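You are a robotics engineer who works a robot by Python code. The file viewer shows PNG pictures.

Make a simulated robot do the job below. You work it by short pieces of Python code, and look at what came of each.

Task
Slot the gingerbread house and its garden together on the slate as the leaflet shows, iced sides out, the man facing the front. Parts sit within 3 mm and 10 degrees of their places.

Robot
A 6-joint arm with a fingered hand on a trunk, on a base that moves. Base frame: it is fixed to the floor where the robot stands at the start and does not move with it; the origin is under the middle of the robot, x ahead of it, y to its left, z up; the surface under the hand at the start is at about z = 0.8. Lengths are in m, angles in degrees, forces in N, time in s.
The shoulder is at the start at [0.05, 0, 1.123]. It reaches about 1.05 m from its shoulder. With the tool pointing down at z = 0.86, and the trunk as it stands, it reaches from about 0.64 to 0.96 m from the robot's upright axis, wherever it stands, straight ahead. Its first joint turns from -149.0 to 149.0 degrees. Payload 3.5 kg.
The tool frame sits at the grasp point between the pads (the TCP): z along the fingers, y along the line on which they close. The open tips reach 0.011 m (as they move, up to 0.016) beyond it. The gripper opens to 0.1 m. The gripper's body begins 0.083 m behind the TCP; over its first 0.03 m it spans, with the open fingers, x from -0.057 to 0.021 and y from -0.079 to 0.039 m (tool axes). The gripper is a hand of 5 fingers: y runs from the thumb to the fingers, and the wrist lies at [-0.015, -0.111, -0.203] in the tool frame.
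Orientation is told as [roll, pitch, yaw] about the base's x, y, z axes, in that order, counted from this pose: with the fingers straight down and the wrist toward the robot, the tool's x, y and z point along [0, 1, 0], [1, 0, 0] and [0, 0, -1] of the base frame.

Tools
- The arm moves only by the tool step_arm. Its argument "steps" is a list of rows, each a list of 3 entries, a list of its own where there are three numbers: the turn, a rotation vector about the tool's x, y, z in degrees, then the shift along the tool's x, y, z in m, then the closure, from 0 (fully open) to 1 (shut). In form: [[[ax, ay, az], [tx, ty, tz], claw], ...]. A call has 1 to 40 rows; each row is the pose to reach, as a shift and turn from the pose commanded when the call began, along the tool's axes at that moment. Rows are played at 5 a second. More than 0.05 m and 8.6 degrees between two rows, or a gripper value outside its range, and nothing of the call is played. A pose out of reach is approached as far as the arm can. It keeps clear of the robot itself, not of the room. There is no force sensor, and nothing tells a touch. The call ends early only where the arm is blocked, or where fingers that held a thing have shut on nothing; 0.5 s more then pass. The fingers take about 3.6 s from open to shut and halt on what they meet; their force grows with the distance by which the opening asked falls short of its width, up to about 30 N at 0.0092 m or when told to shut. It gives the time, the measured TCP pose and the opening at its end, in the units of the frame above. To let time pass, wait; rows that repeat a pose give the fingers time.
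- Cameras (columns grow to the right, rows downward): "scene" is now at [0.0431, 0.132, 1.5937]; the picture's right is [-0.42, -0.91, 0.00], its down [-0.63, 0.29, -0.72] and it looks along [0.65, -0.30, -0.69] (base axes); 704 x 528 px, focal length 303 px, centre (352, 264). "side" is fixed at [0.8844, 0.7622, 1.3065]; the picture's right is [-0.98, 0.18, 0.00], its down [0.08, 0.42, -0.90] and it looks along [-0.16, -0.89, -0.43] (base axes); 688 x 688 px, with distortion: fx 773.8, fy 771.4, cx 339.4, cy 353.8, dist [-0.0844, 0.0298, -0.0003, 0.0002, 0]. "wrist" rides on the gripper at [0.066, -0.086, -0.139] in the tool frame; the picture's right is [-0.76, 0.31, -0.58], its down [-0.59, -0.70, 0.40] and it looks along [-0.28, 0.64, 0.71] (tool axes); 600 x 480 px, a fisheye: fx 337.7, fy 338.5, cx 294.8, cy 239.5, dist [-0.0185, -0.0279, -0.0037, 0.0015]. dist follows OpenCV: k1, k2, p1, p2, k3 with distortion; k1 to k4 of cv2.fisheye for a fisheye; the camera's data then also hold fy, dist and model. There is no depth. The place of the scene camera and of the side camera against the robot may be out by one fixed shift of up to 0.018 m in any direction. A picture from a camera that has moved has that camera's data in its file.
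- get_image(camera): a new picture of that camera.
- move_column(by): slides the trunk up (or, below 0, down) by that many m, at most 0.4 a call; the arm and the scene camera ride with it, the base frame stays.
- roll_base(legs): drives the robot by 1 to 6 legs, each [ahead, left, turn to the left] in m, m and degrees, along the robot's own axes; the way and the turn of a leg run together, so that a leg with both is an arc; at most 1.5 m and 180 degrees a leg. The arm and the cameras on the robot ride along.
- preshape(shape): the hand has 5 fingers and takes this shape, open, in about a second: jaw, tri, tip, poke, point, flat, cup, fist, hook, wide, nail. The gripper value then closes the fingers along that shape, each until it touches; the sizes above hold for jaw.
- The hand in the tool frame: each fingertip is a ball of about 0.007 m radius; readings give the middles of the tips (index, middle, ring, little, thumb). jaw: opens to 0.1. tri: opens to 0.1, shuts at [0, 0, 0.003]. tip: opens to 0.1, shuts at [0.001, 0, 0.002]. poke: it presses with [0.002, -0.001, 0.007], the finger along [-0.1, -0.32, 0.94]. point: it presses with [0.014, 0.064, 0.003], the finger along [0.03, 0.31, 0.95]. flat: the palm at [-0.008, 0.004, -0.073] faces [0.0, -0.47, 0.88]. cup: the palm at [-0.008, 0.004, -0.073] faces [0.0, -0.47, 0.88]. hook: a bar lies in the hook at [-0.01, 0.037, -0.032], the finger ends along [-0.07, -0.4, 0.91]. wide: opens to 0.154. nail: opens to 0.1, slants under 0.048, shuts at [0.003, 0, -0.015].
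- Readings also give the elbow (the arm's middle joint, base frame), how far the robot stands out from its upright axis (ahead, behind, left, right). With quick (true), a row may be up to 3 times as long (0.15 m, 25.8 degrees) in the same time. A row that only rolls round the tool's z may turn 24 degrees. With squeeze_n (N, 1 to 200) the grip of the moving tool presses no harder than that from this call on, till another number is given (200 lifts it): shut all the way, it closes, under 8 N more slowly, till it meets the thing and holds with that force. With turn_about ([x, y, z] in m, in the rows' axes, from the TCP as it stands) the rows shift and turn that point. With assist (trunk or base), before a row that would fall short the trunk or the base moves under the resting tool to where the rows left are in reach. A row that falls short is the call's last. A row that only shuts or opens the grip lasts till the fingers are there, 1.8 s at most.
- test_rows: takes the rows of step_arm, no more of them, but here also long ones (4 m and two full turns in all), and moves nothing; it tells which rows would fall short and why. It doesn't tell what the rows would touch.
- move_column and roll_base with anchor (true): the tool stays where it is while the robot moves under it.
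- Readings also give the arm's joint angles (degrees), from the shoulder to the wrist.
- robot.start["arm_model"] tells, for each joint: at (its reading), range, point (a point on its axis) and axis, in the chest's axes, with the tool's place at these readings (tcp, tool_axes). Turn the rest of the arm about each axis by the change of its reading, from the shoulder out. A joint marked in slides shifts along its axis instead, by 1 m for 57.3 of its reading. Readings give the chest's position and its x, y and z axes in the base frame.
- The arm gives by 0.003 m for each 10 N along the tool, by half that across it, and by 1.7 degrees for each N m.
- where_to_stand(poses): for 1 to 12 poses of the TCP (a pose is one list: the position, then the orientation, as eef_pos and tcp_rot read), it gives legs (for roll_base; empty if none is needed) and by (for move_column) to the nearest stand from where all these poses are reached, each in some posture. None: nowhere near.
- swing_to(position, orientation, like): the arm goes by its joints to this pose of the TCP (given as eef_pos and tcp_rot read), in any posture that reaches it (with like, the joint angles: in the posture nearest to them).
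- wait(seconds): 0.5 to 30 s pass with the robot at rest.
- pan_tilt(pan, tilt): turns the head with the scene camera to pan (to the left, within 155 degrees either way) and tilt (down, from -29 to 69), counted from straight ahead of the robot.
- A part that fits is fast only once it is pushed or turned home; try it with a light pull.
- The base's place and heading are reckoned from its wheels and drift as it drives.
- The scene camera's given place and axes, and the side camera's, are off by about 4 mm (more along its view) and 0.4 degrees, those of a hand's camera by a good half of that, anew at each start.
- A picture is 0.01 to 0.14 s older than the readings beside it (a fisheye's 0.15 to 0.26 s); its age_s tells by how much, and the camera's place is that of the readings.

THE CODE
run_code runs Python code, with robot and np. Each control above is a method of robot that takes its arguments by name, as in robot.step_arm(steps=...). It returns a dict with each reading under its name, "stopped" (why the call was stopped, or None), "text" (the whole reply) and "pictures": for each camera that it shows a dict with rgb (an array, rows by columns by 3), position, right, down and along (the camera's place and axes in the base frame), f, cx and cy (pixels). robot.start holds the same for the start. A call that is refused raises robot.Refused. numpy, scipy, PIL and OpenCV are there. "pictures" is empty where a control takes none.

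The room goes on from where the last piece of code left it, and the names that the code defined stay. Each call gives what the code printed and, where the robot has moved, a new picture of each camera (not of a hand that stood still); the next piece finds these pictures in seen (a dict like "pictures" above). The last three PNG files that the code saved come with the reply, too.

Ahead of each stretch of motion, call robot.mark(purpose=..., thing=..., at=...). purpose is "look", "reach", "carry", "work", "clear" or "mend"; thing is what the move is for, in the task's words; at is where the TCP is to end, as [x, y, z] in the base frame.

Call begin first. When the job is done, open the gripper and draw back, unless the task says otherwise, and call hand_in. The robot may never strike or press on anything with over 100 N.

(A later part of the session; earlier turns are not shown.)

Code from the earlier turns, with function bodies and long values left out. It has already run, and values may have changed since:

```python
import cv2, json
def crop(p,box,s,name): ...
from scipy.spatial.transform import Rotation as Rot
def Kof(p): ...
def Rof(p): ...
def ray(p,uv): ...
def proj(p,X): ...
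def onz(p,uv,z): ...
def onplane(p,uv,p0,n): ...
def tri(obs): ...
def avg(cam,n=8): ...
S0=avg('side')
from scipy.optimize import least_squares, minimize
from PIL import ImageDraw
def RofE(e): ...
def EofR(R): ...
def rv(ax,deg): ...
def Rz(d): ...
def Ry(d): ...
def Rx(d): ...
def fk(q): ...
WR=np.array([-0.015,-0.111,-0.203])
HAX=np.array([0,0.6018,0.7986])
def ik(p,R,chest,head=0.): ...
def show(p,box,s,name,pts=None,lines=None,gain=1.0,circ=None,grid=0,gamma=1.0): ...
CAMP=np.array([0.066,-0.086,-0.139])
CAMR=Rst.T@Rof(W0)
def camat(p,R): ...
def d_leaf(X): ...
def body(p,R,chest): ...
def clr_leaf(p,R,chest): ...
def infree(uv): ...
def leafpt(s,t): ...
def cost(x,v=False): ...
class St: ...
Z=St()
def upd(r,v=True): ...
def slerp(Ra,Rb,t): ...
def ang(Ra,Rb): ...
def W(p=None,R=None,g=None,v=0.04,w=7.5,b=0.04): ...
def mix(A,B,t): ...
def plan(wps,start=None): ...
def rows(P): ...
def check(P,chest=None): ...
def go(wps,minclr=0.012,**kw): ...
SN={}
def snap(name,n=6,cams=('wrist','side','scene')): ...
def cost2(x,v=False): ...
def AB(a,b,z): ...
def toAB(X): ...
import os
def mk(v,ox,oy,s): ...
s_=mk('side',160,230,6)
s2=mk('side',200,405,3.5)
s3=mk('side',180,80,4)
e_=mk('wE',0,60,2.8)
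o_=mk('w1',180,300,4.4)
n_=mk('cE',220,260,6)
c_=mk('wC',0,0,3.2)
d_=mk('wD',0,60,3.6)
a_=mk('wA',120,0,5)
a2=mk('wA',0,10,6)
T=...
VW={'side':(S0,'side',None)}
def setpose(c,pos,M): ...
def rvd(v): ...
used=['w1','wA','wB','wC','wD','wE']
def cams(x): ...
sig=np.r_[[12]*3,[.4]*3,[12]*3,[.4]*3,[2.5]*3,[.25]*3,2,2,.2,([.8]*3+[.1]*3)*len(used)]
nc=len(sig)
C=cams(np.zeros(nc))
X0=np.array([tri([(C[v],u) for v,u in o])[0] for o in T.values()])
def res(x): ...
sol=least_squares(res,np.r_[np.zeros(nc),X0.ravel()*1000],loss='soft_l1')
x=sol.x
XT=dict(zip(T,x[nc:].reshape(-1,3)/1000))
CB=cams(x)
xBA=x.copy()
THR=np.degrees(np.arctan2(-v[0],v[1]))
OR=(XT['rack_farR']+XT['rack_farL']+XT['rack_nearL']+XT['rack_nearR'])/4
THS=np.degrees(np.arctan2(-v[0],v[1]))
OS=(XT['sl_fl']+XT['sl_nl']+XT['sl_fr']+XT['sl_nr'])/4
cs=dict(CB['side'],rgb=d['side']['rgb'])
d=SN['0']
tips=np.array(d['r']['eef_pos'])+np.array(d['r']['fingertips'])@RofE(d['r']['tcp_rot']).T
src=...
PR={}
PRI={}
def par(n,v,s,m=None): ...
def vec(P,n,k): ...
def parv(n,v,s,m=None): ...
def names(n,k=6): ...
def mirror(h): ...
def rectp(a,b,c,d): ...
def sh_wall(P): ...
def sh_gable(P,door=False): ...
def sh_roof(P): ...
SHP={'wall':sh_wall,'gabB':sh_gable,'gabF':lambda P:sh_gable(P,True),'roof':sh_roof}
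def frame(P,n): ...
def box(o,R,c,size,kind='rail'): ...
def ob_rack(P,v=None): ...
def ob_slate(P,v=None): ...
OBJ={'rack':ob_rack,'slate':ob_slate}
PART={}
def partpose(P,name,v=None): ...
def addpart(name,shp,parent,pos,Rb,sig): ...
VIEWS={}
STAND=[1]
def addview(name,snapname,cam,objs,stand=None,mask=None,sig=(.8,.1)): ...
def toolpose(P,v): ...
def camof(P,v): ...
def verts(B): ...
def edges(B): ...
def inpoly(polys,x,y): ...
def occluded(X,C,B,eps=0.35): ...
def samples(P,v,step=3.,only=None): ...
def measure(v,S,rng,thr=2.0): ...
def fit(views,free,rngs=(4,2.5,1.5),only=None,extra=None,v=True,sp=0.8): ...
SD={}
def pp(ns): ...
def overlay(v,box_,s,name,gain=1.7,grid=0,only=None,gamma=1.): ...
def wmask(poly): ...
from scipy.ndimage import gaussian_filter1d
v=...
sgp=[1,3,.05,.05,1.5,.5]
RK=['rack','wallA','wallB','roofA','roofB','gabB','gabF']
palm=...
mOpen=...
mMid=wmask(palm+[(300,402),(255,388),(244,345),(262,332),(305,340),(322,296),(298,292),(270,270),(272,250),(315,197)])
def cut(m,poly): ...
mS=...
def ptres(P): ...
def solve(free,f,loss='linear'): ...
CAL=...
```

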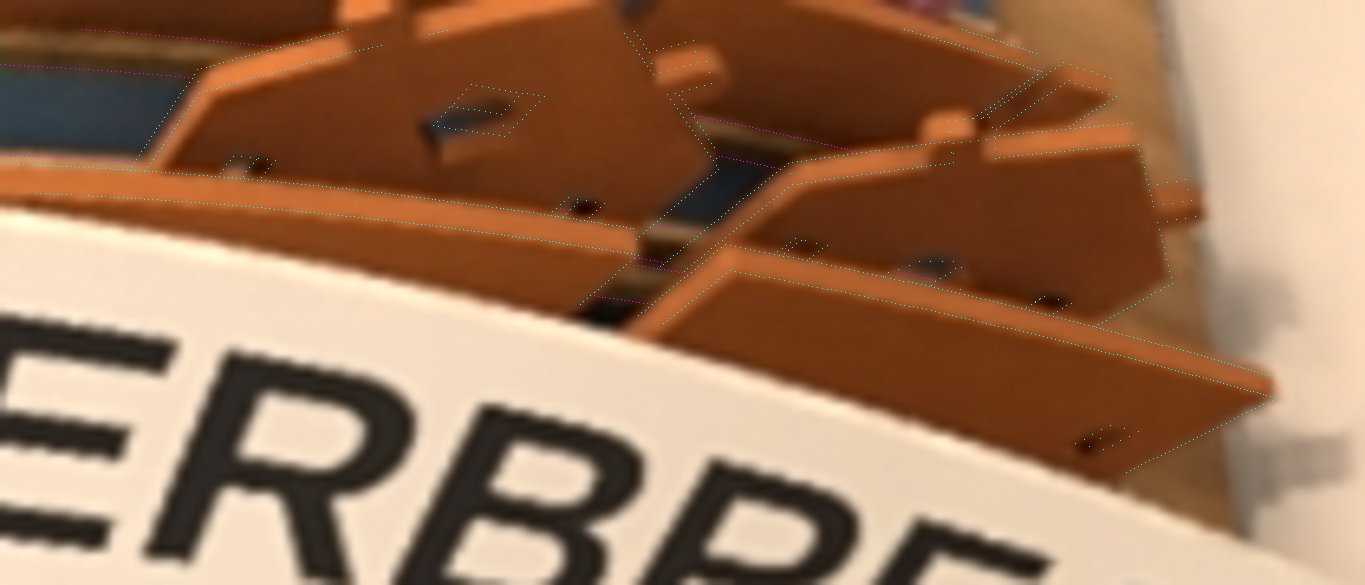

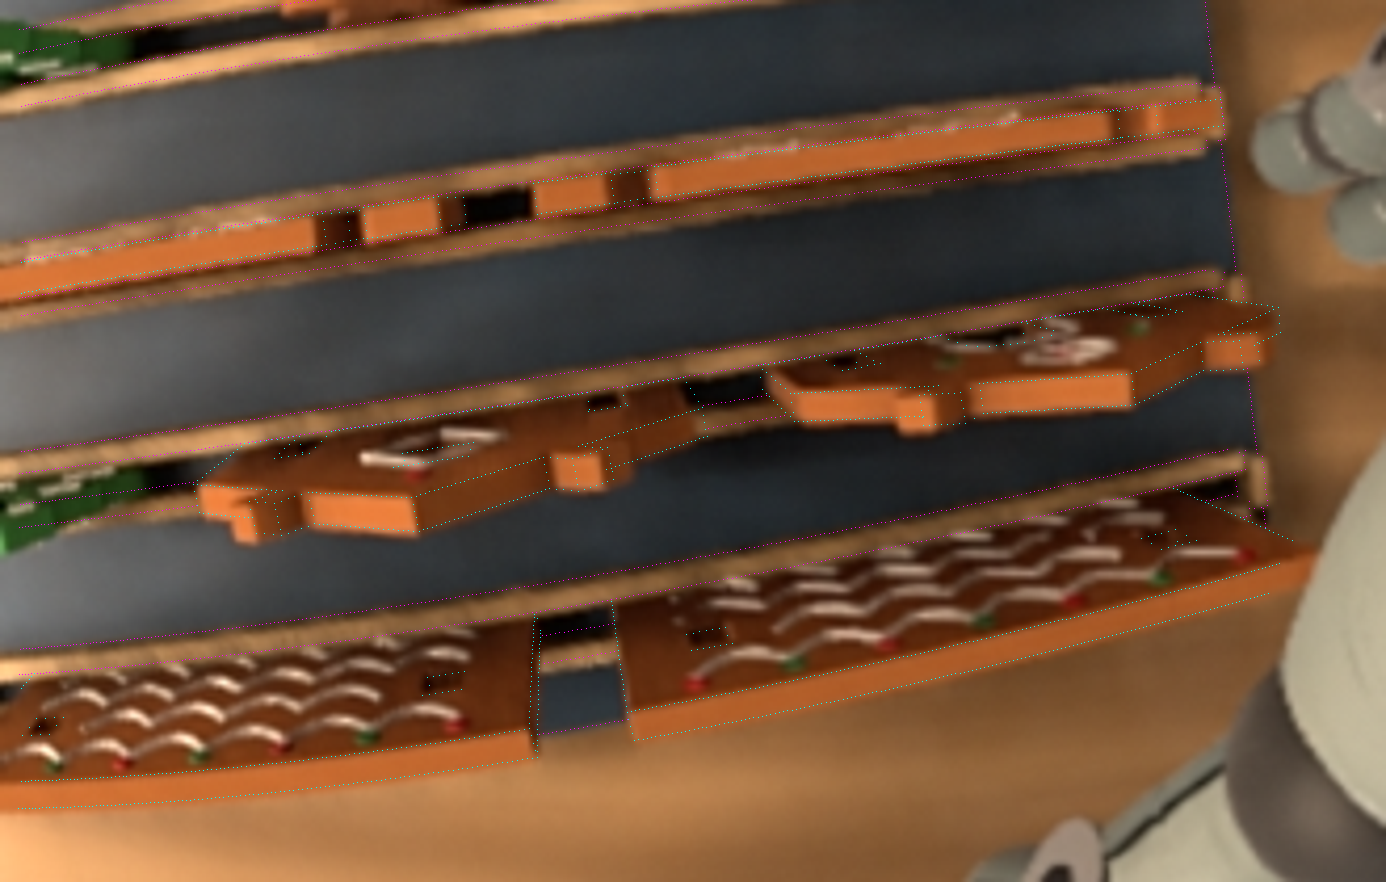

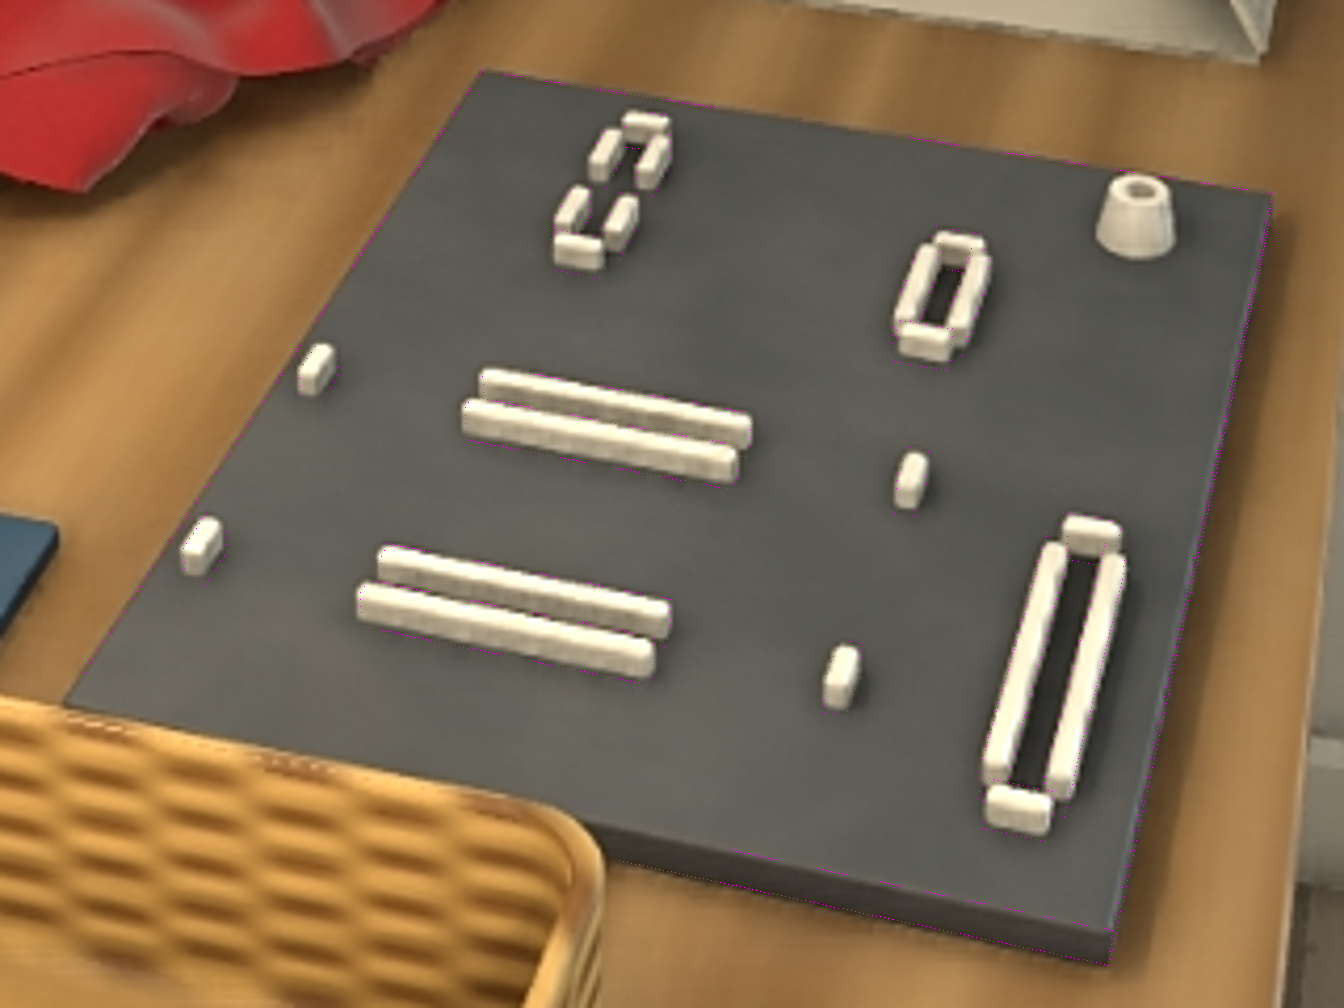

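```python
src2=src[src.index('def samples'):]
src2=src2.replace("I=[];J=[];Tt=[];Wt=[]","I=[];J=[];Tt=[];Wt=[];Dd=[]")
src2=src2.replace("I+=[i]*m;","""dd=np.zeros(3); rr=B[bi].get('r',RAILR if B[bi]['kind']=='rail' else 0)
            if rr and min(f1,f2)<=0:
                mm=np.cross(X[j]-X[i],dv); mm/=np.linalg.norm(mm); mm*=np.sign(mm@(n1+n2)); dd=rr*(mm-n1-n2)
            Dd+=[dd]*m; I+=[i]*m;""")
src2=src2.replace("Y=X[I]+(X[J]-X[I])*Tt[:,None]; u=proj(c,Y/1000)","Dd=np.array(Dd); Y=X[I]+(X[J]-X[I])*Tt[:,None]; u=proj(c,(Y+Dd)/1000)")
src2=src2.replace("I,J,Tt,Y,u,Wt=I[ok],J[ok],Tt[ok],Y[ok],u[ok],Wt[ok]","I,J,Tt,Y,u,Wt,Dd=I[ok],J[ok],Tt[ok],(Y+Dd)[ok],u[ok],Wt[ok],Dd[ok]")
src2=src2.replace("out[o]=dict(I=I,","out[o]=dict(D=Dd,I=I,").replace("for k in ('I','J','T',","for k in ('D','I','J','T',")
src2=src2.replace("*d['T'][:,None])","*d['T'][:,None]+d['D'])")
src2=src2.replace("d.point([((x+.5-box_[0])*s,(y+.5-box_[1])*s) for x,y in S['u']],fill=col)","d.point([((x+.5-box_[0])*s+a-.5,(y+.5-box_[1])*s+b-.5) for x,y in S['u'] for a in (0,1) for b in (0,1)],fill=col)").replace("4./s","7./s").replace("SD={}\n","")
RAILR=1.5
exec(src2)
PR.update(gw=56,th=11,w0=45,w1=61,hd=38,rc=54)
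DIM=['t','wL','wH','sc','sw','whs','gw','gh','ga','gc','gsw','ghs','td','tw','th','ww','w0','w1','rL','rH','rc','hw','hd','hh']
RKD=['rkT','rkW','rkL','rkx','rkdx','rkc','rkw','rkl','rkh','rks','rksl']
SLD=['slT','slW','slL','iw','ih','ic','hy','hx','hc','il','hs','isl','fx','fy','fl','fs','mx','my','ml','ms','tx','ty','ts','tc','tl']
PP=sum([names(k+'_') for k in RK[1:]],[])
def lvl(P): return np.array([(P['rack2']-P['rkT']-P['slate2']+P['slT'])/.3])
import time; t0=time.time()
fit(list(VIEWS),CAL+DIM+RKD+SLD+PP,rngs=(3,2,1.5,1.2),extra=lvl); print(time.time()-t0)
pp(CAL);pp(DIM);pp(RKD);pp(SLD);pp(PP)
overlay('wA',(190,0,400,90),6.5,'a.png',2); overlay('wE',(10,160,460,480),3.1,'b.png',1.8); overlay('s0',(160,230,370,385),6.5,'c.png',1.8)
```

```text
w0 slate 250/269 0.17
w1 slate 329/335 0.22|rack 175/204 0.29|wallA 37/47 0.22|wallB 27/37 0.28|roofA 41/41 0.14|gabB 31/35 0.18|gabF 15/17 0.20
wA rack 83/95 0.21|wallB 30/33 0.27|roofA 72/75 0.08|roofB 81/82 0.15|gabB 76/92 0.26|gabF 68/79 0.20
wC rack 661/739 0.22|wallA 64/69 0.16|wallB 141/151 0.16|roofA 86/89 0.32|roofB 189/198 0.31|gabB 152/170 0.23|gabF 147/163 0.26
wD rack 667/778 0.34|wallA 72/76 0.23|wallB 108/119 0.27|roofA 110/114 0.12|roofB 135/140 0.12|gabB 121/142 0.18|gabF 120/143 0.26
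wE rack 626/680 0.22|wallA 113/116 0.07|wallB 84/89 0.12|roofA 126/132 0.18|gabB 180/217 0.15|gabF 103/119 0.20
s0 rack 464/484 0.17|wallA 74/80 0.14|wallB 60/64 0.15|roofA 79/82 0.11|roofB 52/56 0.11|gabB 86/94 0.17|gabF 73/79 0.28|slate 707/707 0.14
cE slate 268/275 0.16
3.0929760932922363
side0=1.65(2.36)  side1=-4.58(2.61)  side2=7.26(2.57)  side3=0.02(0.06)  side4=-0.04(0.11)  side5=-0.31(0.08)  scene0=-3.31(4.03)  scene1=-5.47(5.45)  scene2=13.75(4.96)  scene3=-0.03(0.27)  scene4=-0.08(0.28)  scene5=-0.15(0.20)  he0=0.02(1.45)  he1=1.62(1.04)  he2=0.79(2.09)  he3=-0.25(0.11)  he4=0.03(0.11)  he5=0.08(0.09)  stand0_0=2.88(0.97)  stand0_1=-0.68(1.13)  stand0_2=0.01(0.07)  wi0=-0.06(0.14)  wi1=-0.10(0.65)  wi2=0.20(0.50)  wi3=0.07(0.10)  sf=0.04(0.22)  rack0=780.67(1.20)  rack1=-449.30(1.47)  rack2=808.02(2.16)  rack3=-16.72(0.11)  slate0=728.59(1.28)  slate1=94.52(1.56)  slate2=810.47(2.19)  slate3=-26.92(0.12)  v0_0=-0.22(0.64)  v0_1=0.58(0.60)  v0_2=-0.11(0.68)  v0_3=0.01(0.08)  v0_4=0.00(0.09)  v0_5=-0.01(0.08)  v1_0=0.01(0.65)  v1_1=-0.78(0.61)  v1_2=-0.03(0.69)  v1_3=-0.03(0.07)  v1_4=-0.03(0.08)  v1_5=-0.01(0.07)  vA_0=0.06(0.62)  vA_1=0.46(0.64)  vA_2=-0.13(0.63)  vA_3=0.03(0.08)  vA_4=-0.03(0.08)  vA_5=-0.04(0.07)  vC_0=0.62(0.66)  vC_1=-0.37(0.63)  vC_2=-2.05(0.48)  vC_3=-0.02(0.07)  vC_4=0.04(0.07)  vC_5=-0.02(0.06)  vD_0=-1.07(0.66)  vD_1=-0.45(0.64)  vD_2=2.47(0.48)  vD_3=0.01(0.07)  vD_4=-0.00(0.07)  vD_5=-0.01(0.07)  vE_0=0.61(0.68)  vE_1=0.61(0.66)  vE_2=-0.24(0.54)  vE_3=0.00(0.07)  vE_4=0.03(0.07)  vE_5=0.04(0.07)
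t=6.83(0.04)  wL=149.85(0.36)  wH=60.91(0.33)  sc=54.17(0.17)  sw=8.79(0.24)  whs=30.34(0.84)  gw=55.92(0.19)  gh=52.95(0.44)  ga=99.93(0.41)  gc=38.14(0.28)  gsw=9.39(0.50)  ghs=31.80(0.98)  td=34.98(0.20)  tw=2.20(0.31)  th=11.79(0.25)  ww=9.31(0.53)  w0=42.85(1.12)  w1=62.99(1.11)  rL=149.39(0.36)  rH=84.73(0.34)  rc=54.11(0.39)  hw=8.71(0.75)  hd=37.56(0.86)  hh=12.49(1.47)
rkT=8.03(0.42)  rkW=249.32(0.42)  rkL=379.54(0.58)  rkx=-94.98(0.20)  rkdx=50.07(0.09)  rkc=7.13(0.05)  rkw=5.53(0.13)  rkl=359.43(0.71)  rkh=10.84(0.35)  rks=183.82(0.33)  rksl=13.27(0.55)
slT=10.40(0.25)  slW=239.63(0.42)  slL=300.09(0.53)  iw=5.35(0.23)  ih=8.68(0.31)  ic=7.07(0.11)  hy=55.00(0.31)  hx=30.10(0.25)  hc=38.07(0.19)  il=71.43(0.66)  hs=78.66(0.29)  isl=13.38(0.59)  fx=-94.89(0.24)  fy=75.03(0.45)  fl=82.22(2.95)  fs=48.72(0.38)  mx=-39.75(0.31)  my=-65.14(0.59)  ml=34.89(2.27)  ms=23.11(0.53)  tx=60.18(0.32)  ty=-90.12(0.58)  ts=33.96(0.57)  tc=16.52(0.72)  tl=17.81(1.34)
wallA_0=5.13(0.42)  wallA_1=84.75(0.21)  wallA_2=0.00(0.05)  wallA_3=-0.00(0.05)  wallA_4=-0.03(0.42)  wallA_5=0.01(0.08)  wallB_0=5.19(0.40)  wallB_1=-85.18(0.28)  wallB_2=-0.00(0.05)  wallB_3=0.00(0.05)  wallB_4=0.00(0.39)  wallB_5=0.05(0.08)  roofA_0=-94.53(0.21)  roofA_1=84.71(0.26)  roofA_2=-0.00(0.05)  roofA_3=-0.00(0.05)  roofA_4=-0.24(0.12)  roofA_5=0.00(0.07)  roofB_0=-94.38(0.23)  roofB_1=-84.79(0.32)  roofB_2=0.00(0.05)  roofB_3=-0.00(0.05)  roofB_4=-0.39(0.14)  roofB_5=0.01(0.07)  gabB_0=-44.80(0.18)  gabB_1=19.47(0.20)  gabB_2=0.00(0.05)  gabB_3=-0.00(0.05)  gabB_4=0.02(0.13)  gabB_5=0.03(0.08)  gabF_0=-44.76(0.21)  gabF_1=-115.53(0.28)  gabF_2=-0.00(0.05)  gabF_3=0.00(0.05)  gabF_4=0.05(0.15)  gabF_5=0.08(0.11)
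at 18 s; pictures: a.png, b.png, c.png
```

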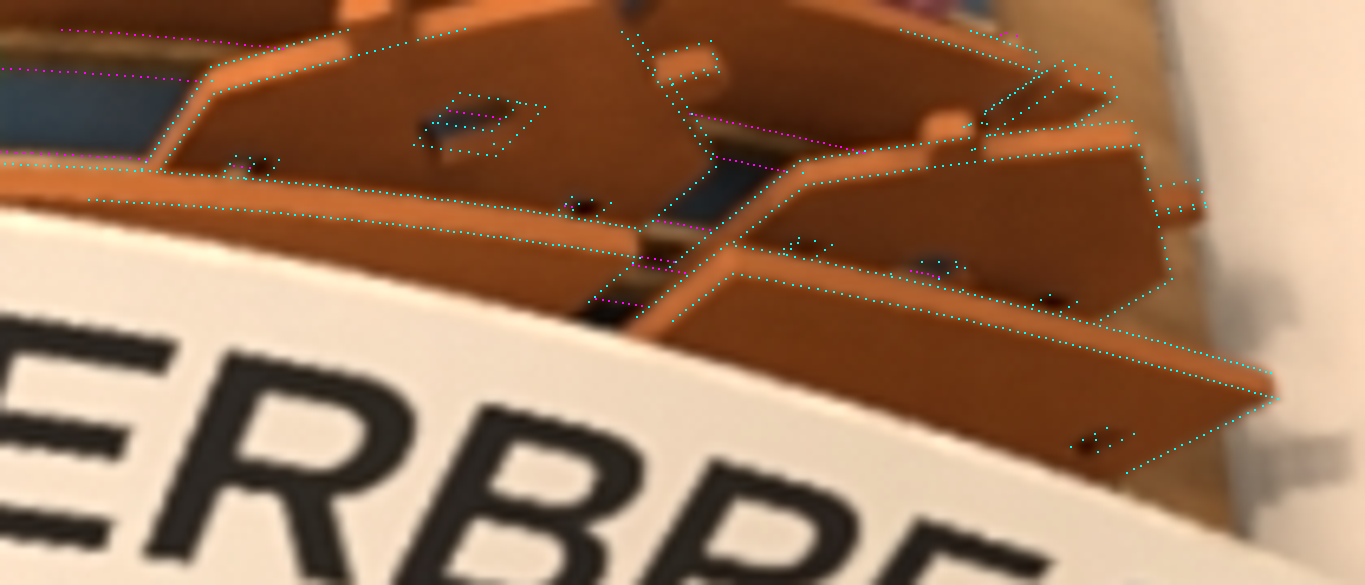

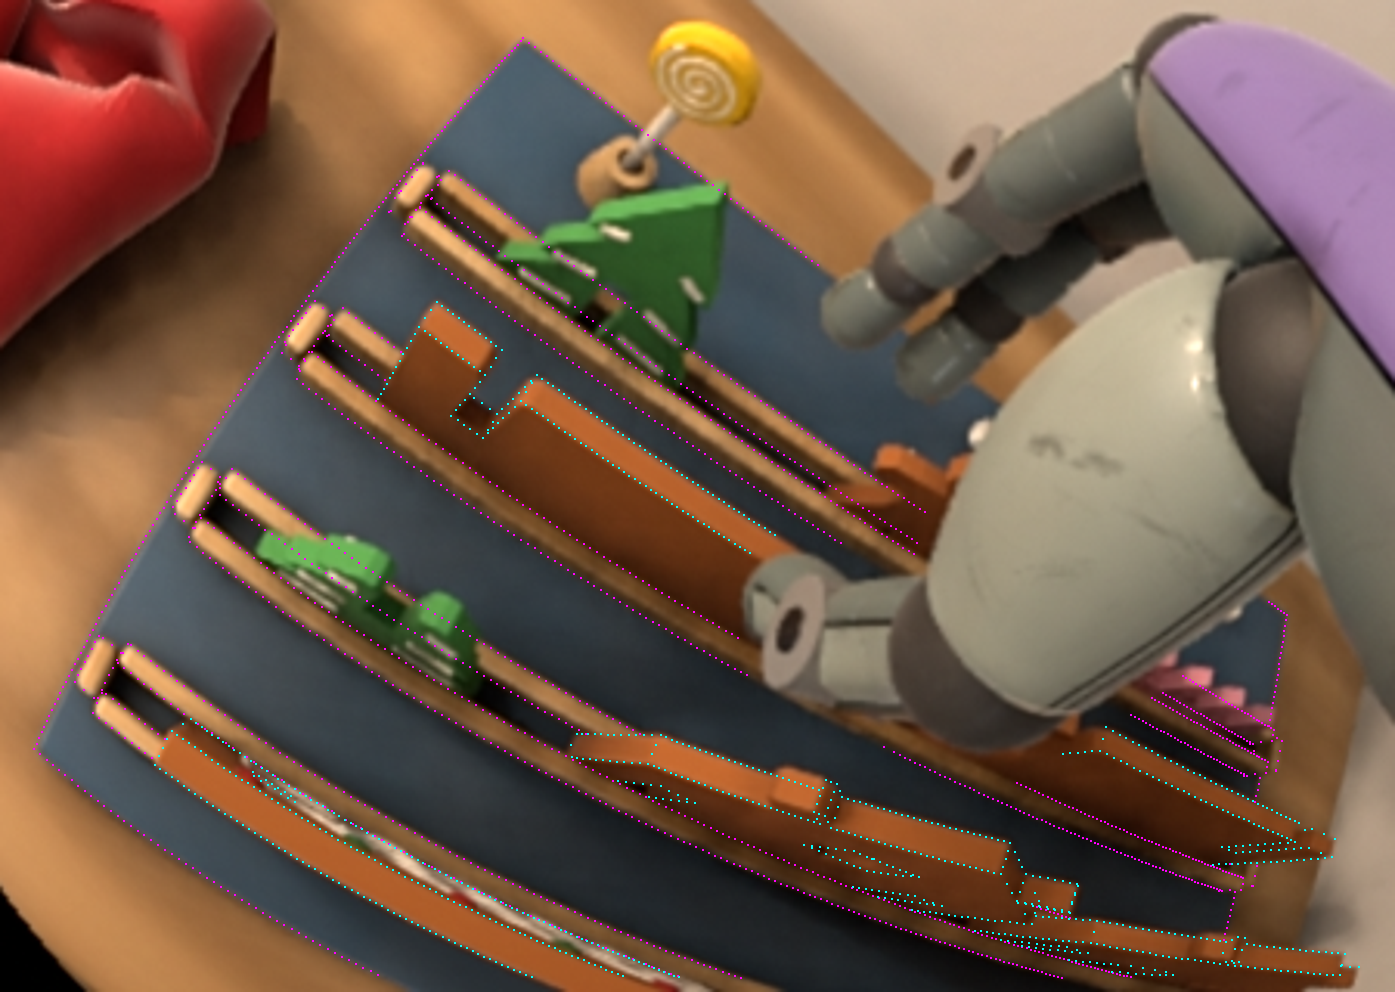

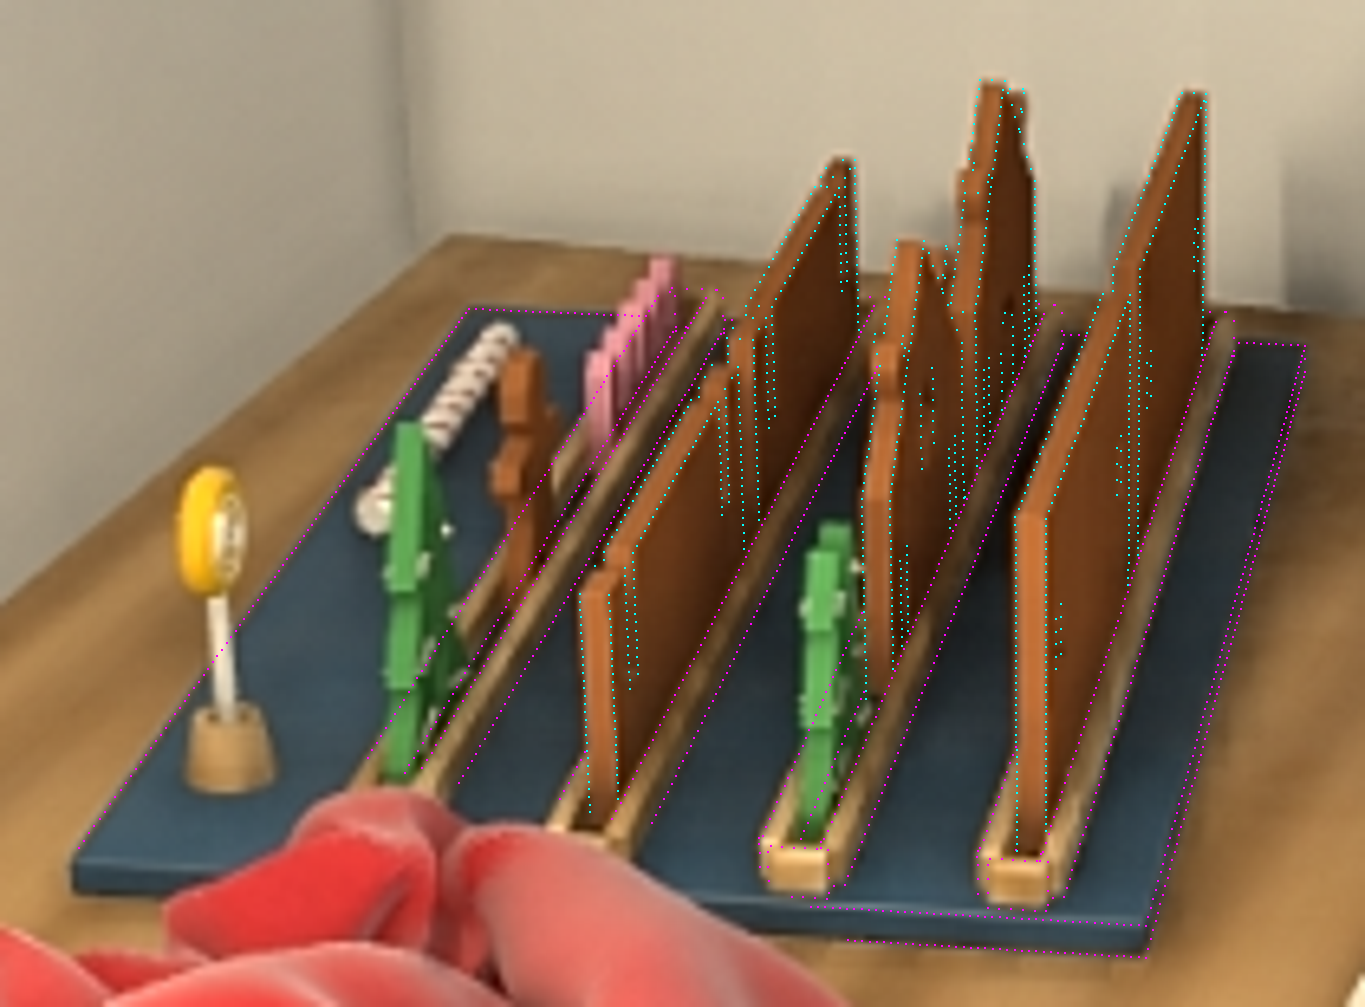

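```python
PR.update(td=38.5,tw=8.5); PRI['td']=(38.5,1); PRI['tw']=(8.5,1)
fit(list(VIEWS),CAL+DIM+RKD+SLD+PP,rngs=(1.5,1.2),extra=lvl,v=False); pp(DIM)
C={v:camof(PR,v) for v in VIEWS}; C['side']=C['s0']; C['wB']=CB['wB']
for k in ('leafTL','leafTR'): X,e=tri([(C[v],u) for v,u in T[k]]); print(k,toAB(X),e)
print('leaf foot',toAB(onz(C['side'],[(361,401),(500,417),(383,373)],0.803)))
# shelves
for nm,(y0,y1,yE) in dict(table=(345,359,384),mid=(378,389,413),low=(410,418,437)).items():
    A=[];b=[]
    for c,y in ((SN['0']['scene'],y0),(SN['1']['scene'],y1),(SN['E']['scene'],yE)):
        o=toAB(c['position']+vec(PR,'scene',3)/1000); d=toAB(ray(c,[(200,y)])[0]); n=np.array([d[2],-d[0]]); n/=np.linalg.norm(n); A.append(n); b.append(n@o[[0,2]])
    print(nm,np.linalg.lstsq(np.array(A),np.array(b),rcond=None)[0])
# point-cloud model of the arm
def cyl(c0,c1,r0,r1=None,n=14,m=5):
    r1=r0 if r1 is None else r1; c0=np.asarray(c0,float);c1=np.asarray(c1,float); ax=(c1-c0)/np.linalg.norm(c1-c0); u=np.cross(ax,[.3,.5,.8]); u/=np.linalg.norm(u); w=np.cross(ax,u)
    t=np.linspace(0,1,m)[:,None,None]; a=np.linspace(0,2*np.pi,n,endpoint=False)[None,:,None]
    return (c0+(c1-c0)*t+(r0+(r1-r0)*t)*(np.cos(a)*u+np.sin(a)*w)).reshape(-1,3)
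camcube=np.array([CAMP+CAMR@[i*.012,j*.012,k] for i in(-1,0,1) for j in(-1,0,1) for k in(0.003,-.011,-.025)])
HANDPC=np.r_[cyl(WR+HAX*.035,WR+HAX*.085,.034),camcube,cyl((-.015,-.06,-.132),(-.015,.01,-.09),.028,.03)]
def armpc(p,R,chest,head=0.):
    sh=chest+Rz(head)@[0.0492,-0.0017,0]; w=p+R@WR; f=(w-sh)/np.linalg.norm(w-sh); h=R@HAX; a6=np.cross(f,h); a6/=np.linalg.norm(a6); l=np.cross([0,0,1.],f); l/=np.linalg.norm(l); up=np.cross(f,l)
    tube=np.array([w-f*s+l*i*.039+up*j*.039 for s in np.linspace(.093,.45,60) for i,j in((-1,-1),(0,-1),(1,-1),(-1,-.5),(-1,0),(-1,.5),(-1,1),(1,0),(1,1))])
    return np.r_[tube,cyl(w-f*.035,w-f*.06,.028,.036,24,4),cyl(w-f*.06,w-f*.093,.036,.038,24,5),cyl(w-a6*.047,w+a6*.047,.034,n=24,m=7),p+HANDPC@R.T]
d=SN['E']; pc=armpc(d['p'],d['R'],Z.chest)
show(dict(C['side'],rgb=d['side']['rgb']),(210,70,560,300),4,'a.png',gain=1.5,pts=pc)
show(C['cE'],(370,200,470,320),8,'b.png',gain=1.5,pts=pc[::3])
```

```text
t=6.85(0.04)  wL=149.80(0.36)  wH=60.86(0.33)  sc=54.17(0.17)  sw=8.77(0.24)  whs=30.35(0.84)  gw=55.87(0.18)  gh=52.76(0.44)  ga=99.85(0.40)  gc=38.09(0.29)  gsw=9.36(0.51)  ghs=31.79(0.98)  td=39.20(0.22)  tw=9.21(0.33)  th=12.25(0.23)  ww=9.26(0.67)  w0=42.88(1.13)  w1=62.99(1.10)  rL=149.33(0.36)  rH=84.70(0.34)  rc=54.08(0.39)  hw=8.74(0.75)  hd=37.38(0.93)  hh=12.25(1.58)
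leafTL [0.6547 0.1536 1.0635] [array([ 2.7, -0.2]), array([-0. , -0.7]), array([-0.6,  0.2])]
leafTR [ 0.6549 -0.2697  1.0611] [array([-0. ,  0.7]), array([-1.4,  0.4]), array([-0.7, -0.8]), array([0.1, 0.2])]
leaf foot [[0.6928 0.159  0.803 ]
 [0.5056 0.1528 0.803 ]
 [0.6818 0.0678 0.803 ]]
table [0.4779 0.7822]
mid [0.4558 0.6072]
low [0.4998 0.1989]
at 18 s; pictures: a.png, b.png
```

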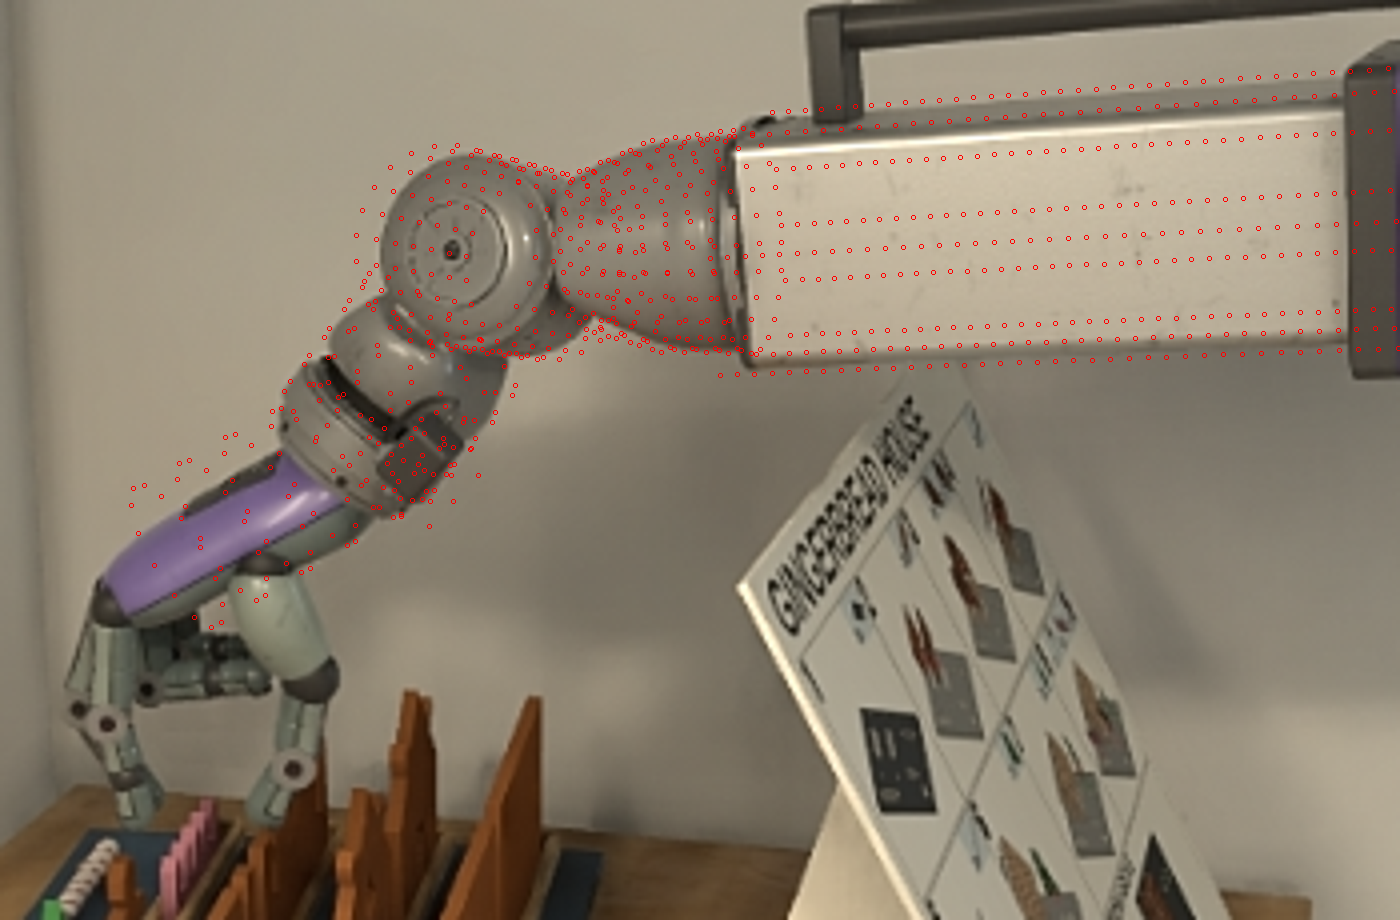

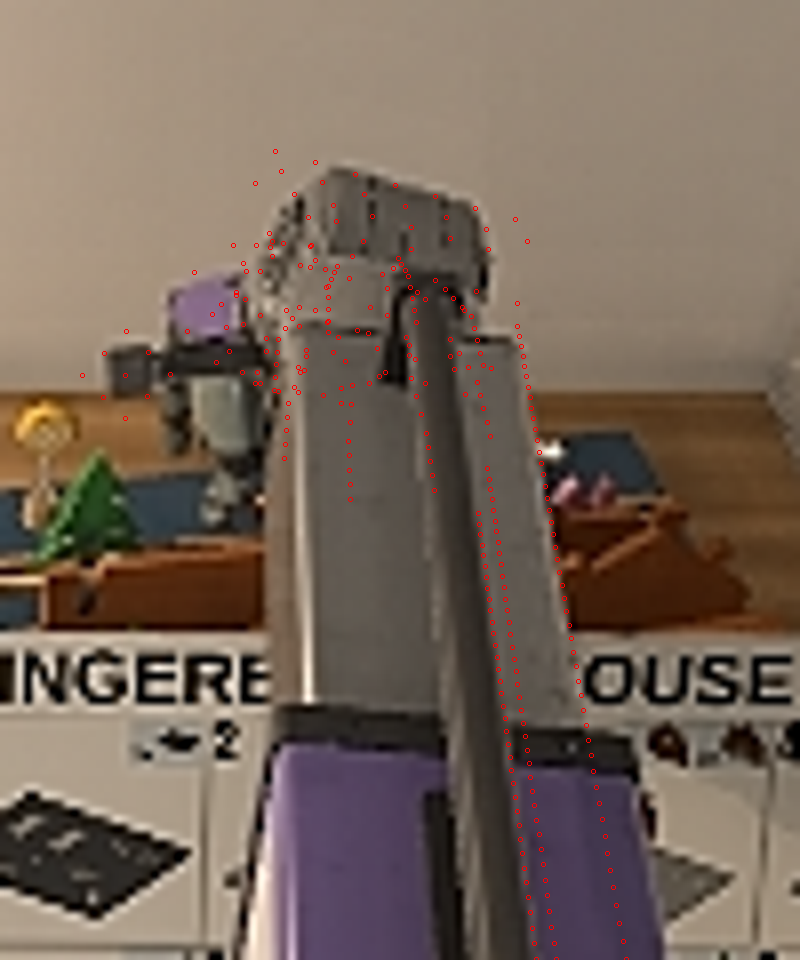

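```python
LF=np.array([AB(0.503,0.156,0.805),AB(0.503,-0.27,0.805),AB(0.655,-0.27,1.0635),AB(0.655,0.156,1.0635)])
def sd_leaf(X):
    Y=toAB(X); a,b,z=Y.T; d=d_leaf(X)
    return d
def clr_leaf(p,R,chest,head=None):
    head=Z.head if head is None else head
    X=armpc(p,R,chest,head); c=d_leaf(X).min()
    sh=toAB(chest+Rz(head)@[0.0492,-0.0017,0]); w=toAB(p+R@WR)
    if w[0]>0.655:
        m=sh+(w-sh)*(0.655-sh[0])/(w[0]-sh[0])
        if m[1]<0.19 and m[2]-0.038<1.0635: c=min(c,m[2]-0.04-1.0635)
    return c
def rk(x,y,z): o,R=frame(PR,'rack'); return (o+R@[x,y,z])/1000
def sl(x,y,z): o,R=frame(PR,'slate'); return (o+R@[x,y,z])/1000
THR=PR['rack3']; THS=PR['slate3']
picks=dict(wallA=(5,85,53),wallB=(5,-85,53),gabB=(-45,19.5,82),gabF=(-45,-115.5,82),roofB=(-95,-85,80),treeA=(-45,125,52),treeB=(55,125,62),man=(55,21,48),fence=(55,-103.5,28),ridge=(102,-70,13),lolly=(101,140,64))
for nm,ch,hd in (('now',np.array([0.09,0,1.21]),0),('fwd',AB(0.135,0.03,1.214),0),('fwd,turned',AB(0.14,-0.02,1.214),-25)):
    print(nm)
    for k,v in picks.items():
        s=''
        for b in (0,5,8,10,12,15,20):
            p=rk(*v); R=RofE([0,b,THR]); q=ik(p,R,ch,hd); s+=' | %d: %3.0f %4.1f'%(b,clr_leaf(p,R,ch,hd)*1000,q[3])
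        print('%6s'%k,s)
    for k,v,y in (('wallL',(30,93,53),90),('wallR',(30,17,53),-90),('gabB',(84,55,82),0),('gabF',(-24,55,82),180),('gabF hi',(-24,55,150),180),('treeA',(60,-90,52),0),('treeB',(60,-90,62),90),('treeB',(60,-90,62),-90),('man',(-40,-65,48),180),('fence',(-95,75,28),0),('fence',(-95,75,28),180),('lolly',(-85,-115,64),180),('lolly',(-85,-115,64),0)):
        print('   ',k,np.round(ik(sl(*v),RofE([0,0,THS+y]),ch,hd),1),round(clr_leaf(sl(*v),RofE([0,0,THS+y]),ch,hd),3))
```

```text
now
 wallA  | 0: -11 11.3 | 5:   0 12.1 | 8:   4 12.7 | 10:   7 13.1 | 12:  10 13.5 | 15:  14 14.1 | 20:  19 15.1
 wallB  | 0:  -7 14.8 | 5:   2 15.6 | 8:   6 16.1 | 10:   9 16.5 | 12:  12 16.9 | 15:  16 17.4 | 20:  21 18.4
  gabB  | 0:   8  9.4 | 5:  15 10.3 | 8:  21 10.9 | 10:  24 11.2 | 12:  27 11.6 | 15:  31 12.2 | 20:  36 13.2
  gabF  | 0:   7 13.0 | 5:  17 13.7 | 8:  22 14.3 | 10:  25 14.6 | 12:  28 15.0 | 15:  32 15.5 | 20:  37 16.5
 roofB  | 0:   4  9.7 | 5:  12 10.5 | 8:  18 11.0 | 10:  19 11.3 | 12:  22 11.7 | 15:  24 12.2 | 20:  30 13.1
 treeA  | 0: -23  8.0 | 5: -11  8.9 | 8:  -6  9.4 | 10:   1  9.8 | 12:   2 10.2 | 15:   6 10.8 | 20:  12 11.9
 treeB  | 0:   3 13.4 | 5:  12 14.3 | 8:  17 14.9 | 10:  20 15.3 | 12:  22 15.7 | 15:  26 16.3 | 20:  31 17.4
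   man  | 0:  -5 15.1 | 5:   3 15.9 | 8:   8 16.5 | 10:  11 16.8 | 12:  13 17.2 | 15:  17 17.8 | 20:  22 18.9
 fence  | 0: -17 18.1 | 5:  -8 18.9 | 8:  -3 19.4 | 10:   0 19.7 | 12:   1 20.1 | 15:   5 20.7 | 20:  10 21.6
 ridge  | 0: -20 19.8 | 5: -12 20.6 | 8:  -7 21.1 | 10:  -4 21.5 | 12:   0 21.9 | 15:   1 22.5 | 20:   5 23.4
 lolly  | 0:  11 15.8 | 5:  19 16.7 | 8:  24 17.3 | 10:  26 17.7 | 12:  29 18.1 | 15:  32 18.7 | 20:  36 19.8
    wallL [ -5.5  77.    0.    9.2  35.7 -60.4 -71.1] 0.136
    wallR [ -17.1   78.2    0.    13.   -26.5 -104.3  133.4] 0.23
    gabB [-13.9  79.2   0.    7.6 -29.4 -53.3  53.2] 0.209
    gabF [  -9.7   80.8    0.    13.6   22.5 -110.4 -141.1] 0.18
    gabF hi [  -9.7   86.2    0.    13.2   23.4 -115.4 -138.8] 0.195
    treeA [ -3.   73.8   0.    2.2 -25.8 -43.6  43.9] 0.098
    treeB [ 11.7  76.9   0.    6.5  38.1 -70.4 -85.9] -0.02
    treeB [  -8.4   78.2    0.    10.3  -29.9 -100.2  125.8] 0.127
    man [  -1.8   76.7    0.     9.6   17.8 -109.3 -150.3] 0.091
    fence [-29.3  71.2   0.    2.5 -37.7 -55.   73.9] 0.273
    fence [ -14.7   75.8    0.    11.9   24.3 -103.9 -138.4] 0.206
    lolly [   0.5   76.8    0.     5.9   16.6 -110.  -152.5] 0.034
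    lolly [-11.   69.9   0.   -5.4 -32.2 -43.9  56.3] 0.094
fwd
 wallA  | 0:  -8  8.3 | 5:   2  9.2 | 8:   7  9.7 | 10:  10 10.1 | 12:  13 10.5 | 15:  17 11.1 | 20:  23 12.1
 wallB  | 0:  -3 11.9 | 5:   4 12.7 | 8:   9 13.2 | 10:  12 13.5 | 12:  15 13.9 | 15:  19 14.5 | 20:  24 15.4
  gabB  | 0:  10  6.5 | 5:  17  7.3 | 8:  23  7.8 | 10:  26  8.2 | 12:  29  8.6 | 15:  33  9.2 | 20:  39 10.2
  gabF  | 0:   8 10.1 | 5:  19 10.8 | 8:  24 11.3 | 10:  28 11.7 | 12:  31 12.0 | 15:  35 12.6 | 20:  40 13.5
 roofB  | 0:   4  6.8 | 5:  14  7.6 | 8:  19  8.0 | 10:  21  8.4 | 12:  24  8.7 | 15:  26  9.3 | 20:  32 10.2
 treeA  | 0: -21  5.1 | 5:  -9  5.9 | 8:  -3  6.5 | 10:   1  6.9 | 12:   4  7.3 | 15:   8  7.9 | 20:  15  8.9
 treeB  | 0:   7 10.4 | 5:  16 11.3 | 8:  21 11.9 | 10:  24 12.3 | 12:  26 12.7 | 15:  30 13.3 | 20:  35 14.4
   man  | 0:   1 12.1 | 5:   7 12.9 | 8:  12 13.5 | 10:  15 13.8 | 12:  17 14.2 | 15:  21 14.8 | 20:  26 15.9
 fence  | 0: -12 15.2 | 5:  -3 15.9 | 8:   1 16.4 | 10:   2 16.8 | 12:   5 17.2 | 15:   9 17.7 | 20:  14 18.7
 ridge  | 0: -15 16.9 | 5:  -6 17.7 | 8:   0 18.2 | 10:   0 18.5 | 12:   2 18.9 | 15:   6 19.5 | 20:  11 20.5
 lolly  | 0:  15 12.8 | 5:  23 13.7 | 8:  28 14.3 | 10:  30 14.7 | 12:  33 15.1 | 15:  36 15.7 | 20:  40 16.8
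    wallL [ -8.9  75.8   0.    7.   35.4 -57.5 -68.8] 0.13
    wallR [ -20.8   77.3    0.    11.2  -24.8 -105.   137.1] 0.218
    gabB [-17.9  78.1   0.    5.6 -31.4 -54.4  58. ] 0.201
    gabF [ -12.9   79.9    0.    11.5   23.9 -108.4 -138.4] 0.17
    gabF hi [ -12.9   85.7    0.    11.    24.9 -113.6 -135.9] 0.185
    treeA [ -7.   71.9   0.   -0.1 -29.1 -43.7  50.2] 0.098
    treeB [  9.5  75.3   0.    3.8  38.3 -67.8 -85.2] -0.019
    treeB [ -11.8   77.1    0.     8.2  -28.6 -100.9  129.3] 0.127
    man [  -4.8   75.4    0.     7.3   19.3 -107.1 -147.8] 0.091
    fence [-35.1  70.    0.    1.4 -39.1 -57.4  80. ] 0.273
    fence [ -18.4   74.7    0.    10.    25.9 -101.4 -135.6] 0.195
    lolly [  -2.8   75.3    0.     3.5   18.2 -107.7 -149.8] 0.034
    lolly [-17.7  67.2   0.   -7.2 -36.5 -45.2  65.7] 0.094
fwd,turned
 wallA  | 0:  -7  7.6 | 5:   3  8.4 | 8:   8  9.0 | 10:  12  9.4 | 12:  14  9.8 | 15:  19 10.4 | 20:  24 11.5
 wallB  | 0:  -3 10.2 | 5:   5 11.0 | 8:  10 11.5 | 10:  13 11.9 | 12:  16 12.3 | 15:  20 12.9 | 20:  26 13.9
  gabB  | 0:  11  5.2 | 5:  18  6.1 | 8:  24  6.7 | 10:  27  7.0 | 12:  30  7.4 | 15:  34  8.0 | 20:  39  9.1
  gabF  | 0:   9  8.1 | 5:  20  8.9 | 8:  25  9.4 | 10:  28  9.8 | 12:  31 10.1 | 15:  35 10.7 | 20:  41 11.7
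 roofB  | 0:   7  4.8 | 5:  14  5.6 | 8:  19  6.1 | 10:  22  6.5 | 12:  24  6.8 | 15:  27  7.4 | 20:  33  8.4
 treeA  | 0: -20  4.6 | 5:  -9  5.4 | 8:  -2  6.0 | 10:   1  6.4 | 12:   4  6.8 | 15:   9  7.4 | 20:  15  8.4
 treeB  | 0:   7 10.0 | 5:  16 10.9 | 8:  21 11.5 | 10:  24 11.9 | 12:  26 12.3 | 15:  30 12.9 | 20:  35 14.0
   man  | 0:   1 11.0 | 5:   8 11.9 | 8:  13 12.5 | 10:  16 12.9 | 12:  19 13.2 | 15:  22 13.9 | 20:  27 14.9
 fence  | 0: -11 13.5 | 5:   1 14.3 | 8:   1 14.8 | 10:   4 15.2 | 12:   7 15.6 | 15:  11 16.1 | 20:  16 17.1
 ridge  | 0: -14 15.5 | 5:  -5 16.3 | 8:   2 16.8 | 10:   3 17.2 | 12:   4 17.6 | 15:   7 18.1 | 20:  12 19.2
 lolly  | 0:  15 12.5 | 5:  23 13.4 | 8:  27 14.0 | 10:  30 14.4 | 12:  33 14.8 | 15:  36 15.4 | 20:  40 16.5
    wallL [-39.8  76.6   0.    8.9  33.3 -54.9 -62.6] 0.115
    wallR [ -50.3   78.2    0.    13.8  -22.7 -107.6  141. ] 0.197
    gabB [-48.4  79.    0.    8.1 -33.1 -58.   62.9] 0.186
    gabF [ -42.8   80.5    0.    13.7   26.3 -106.8 -133.5] 0.15
    gabF hi [ -42.8   85.9    0.    13.3   27.1 -111.7 -130.9] 0.167
    treeA [-39.7  73.1   0.    1.8 -32.2 -48.4  58. ] 0.099
    treeB [-23.   75.6   0.    4.6  37.5 -63.7 -78.6] -0.019
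    treeB [ -42.4   77.9    0.    10.3  -26.4 -104.   133.8] 0.127
    man [ -36.    76.1    0.     9.    22.6 -105.6 -141.8] 0.084
    fence [-64.8  72.    0.    4.6 -38.8 -61.8  82.5] 0.269
    fence [ -48.3   75.7    0.    12.5   28.  -100.1 -130.9] 0.175
    lolly [ -34.7   76.1    0.     5.1   21.9 -106.1 -142.9] 0.034
    lolly [-51.7  69.8   0.   -4.8 -37.7 -52.3  72.5] 0.094
at 18 s; pictures: none, as the robot has not moved
```

```python
def sync(v):
    p,R=toolpose(PR,v); print('sync',np.round(p-Z.p*1000,2),np.round(Rot.from_matrix(R@Z.R.T).as_rotvec(degrees=True),2)); Z.p=p/1000; Z.R=R
sync('wE')
TIP=np.array([0,0,0.003])
Rg=RofE([0,13,THR]); pg=rk(5,84.8,52)-Rg@TIP
robot.mark(purpose='reach',thing='side wall',at=pg.tolist())
r=go([W(pg+[0,0,0.022],Rg,g=0.76,v=0.02,w=4,b=0.01),W(pg,v=0.008)],minclr=0.008); print(r['fingertips'])
d=snap('F',6)
mGrip=wmask(palm+[(300,392),(262,372),(250,335),(262,312),(268,285),(272,262),(315,203)])
addview('wF','F','wrist',RK,1,mGrip)
fit(['wF'],names('vF_'),rngs=(3,1.5)); p,R=toolpose(PR,'wF'); print(Rz(-THR)@(p-Z.p*1000),Rot.from_matrix(R@Z.R.T).as_rotvec(degrees=True))
overlay('wF',(60,120,460,480),3.3,'a.png',1.8)
show(d['side'],(200,100,520,380),4,'b.png',gain=1.6)
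```

```text
sync [0.26 1.15 0.22] [-0.15  0.04 -0.26]
rows 8 ok True qmin [ 31.   80.    0.   10.7   6.8 -57.9 -20.7] qmax [ 31.8  82.8   0.   13.7  12.  -48.3 -16.7] leaf clr 0.013 at 7
t 19.6 stopped None pos [0.8095, -0.3712, 0.8623] [0.1, 12.9, -17.0] gap 0.0236 q [31.1, 80.1, 0.0, 13.6, 7.0, -56.8, -16.8] chest [0.0901, -0.0005, 1.2102] err mm [-1.  -1.6 -0.7] deg [ 0.06 -0.12 -0.31]
[[0.0094, 0.0188, 0.0042], [-0.0097, 0.0196, 0.0037], [-0.0239, -0.0168, -0.0416], [-0.0336, -0.0153, -0.0492], [-0.0002, -0.0198, 0.003]]
wF rack 580/606 0.24|wallA 110/113 1.18|wallB 100/110 0.13|roofA 72/72 0.21|gabB 151/154 0.18|gabF 46/48 0.20
[-0.4212 -0.879   0.8417] [ 0.1513 -0.0839 -0.0815]
at 20 s; pictures: scene, wrist, side, a.png, b.png
```

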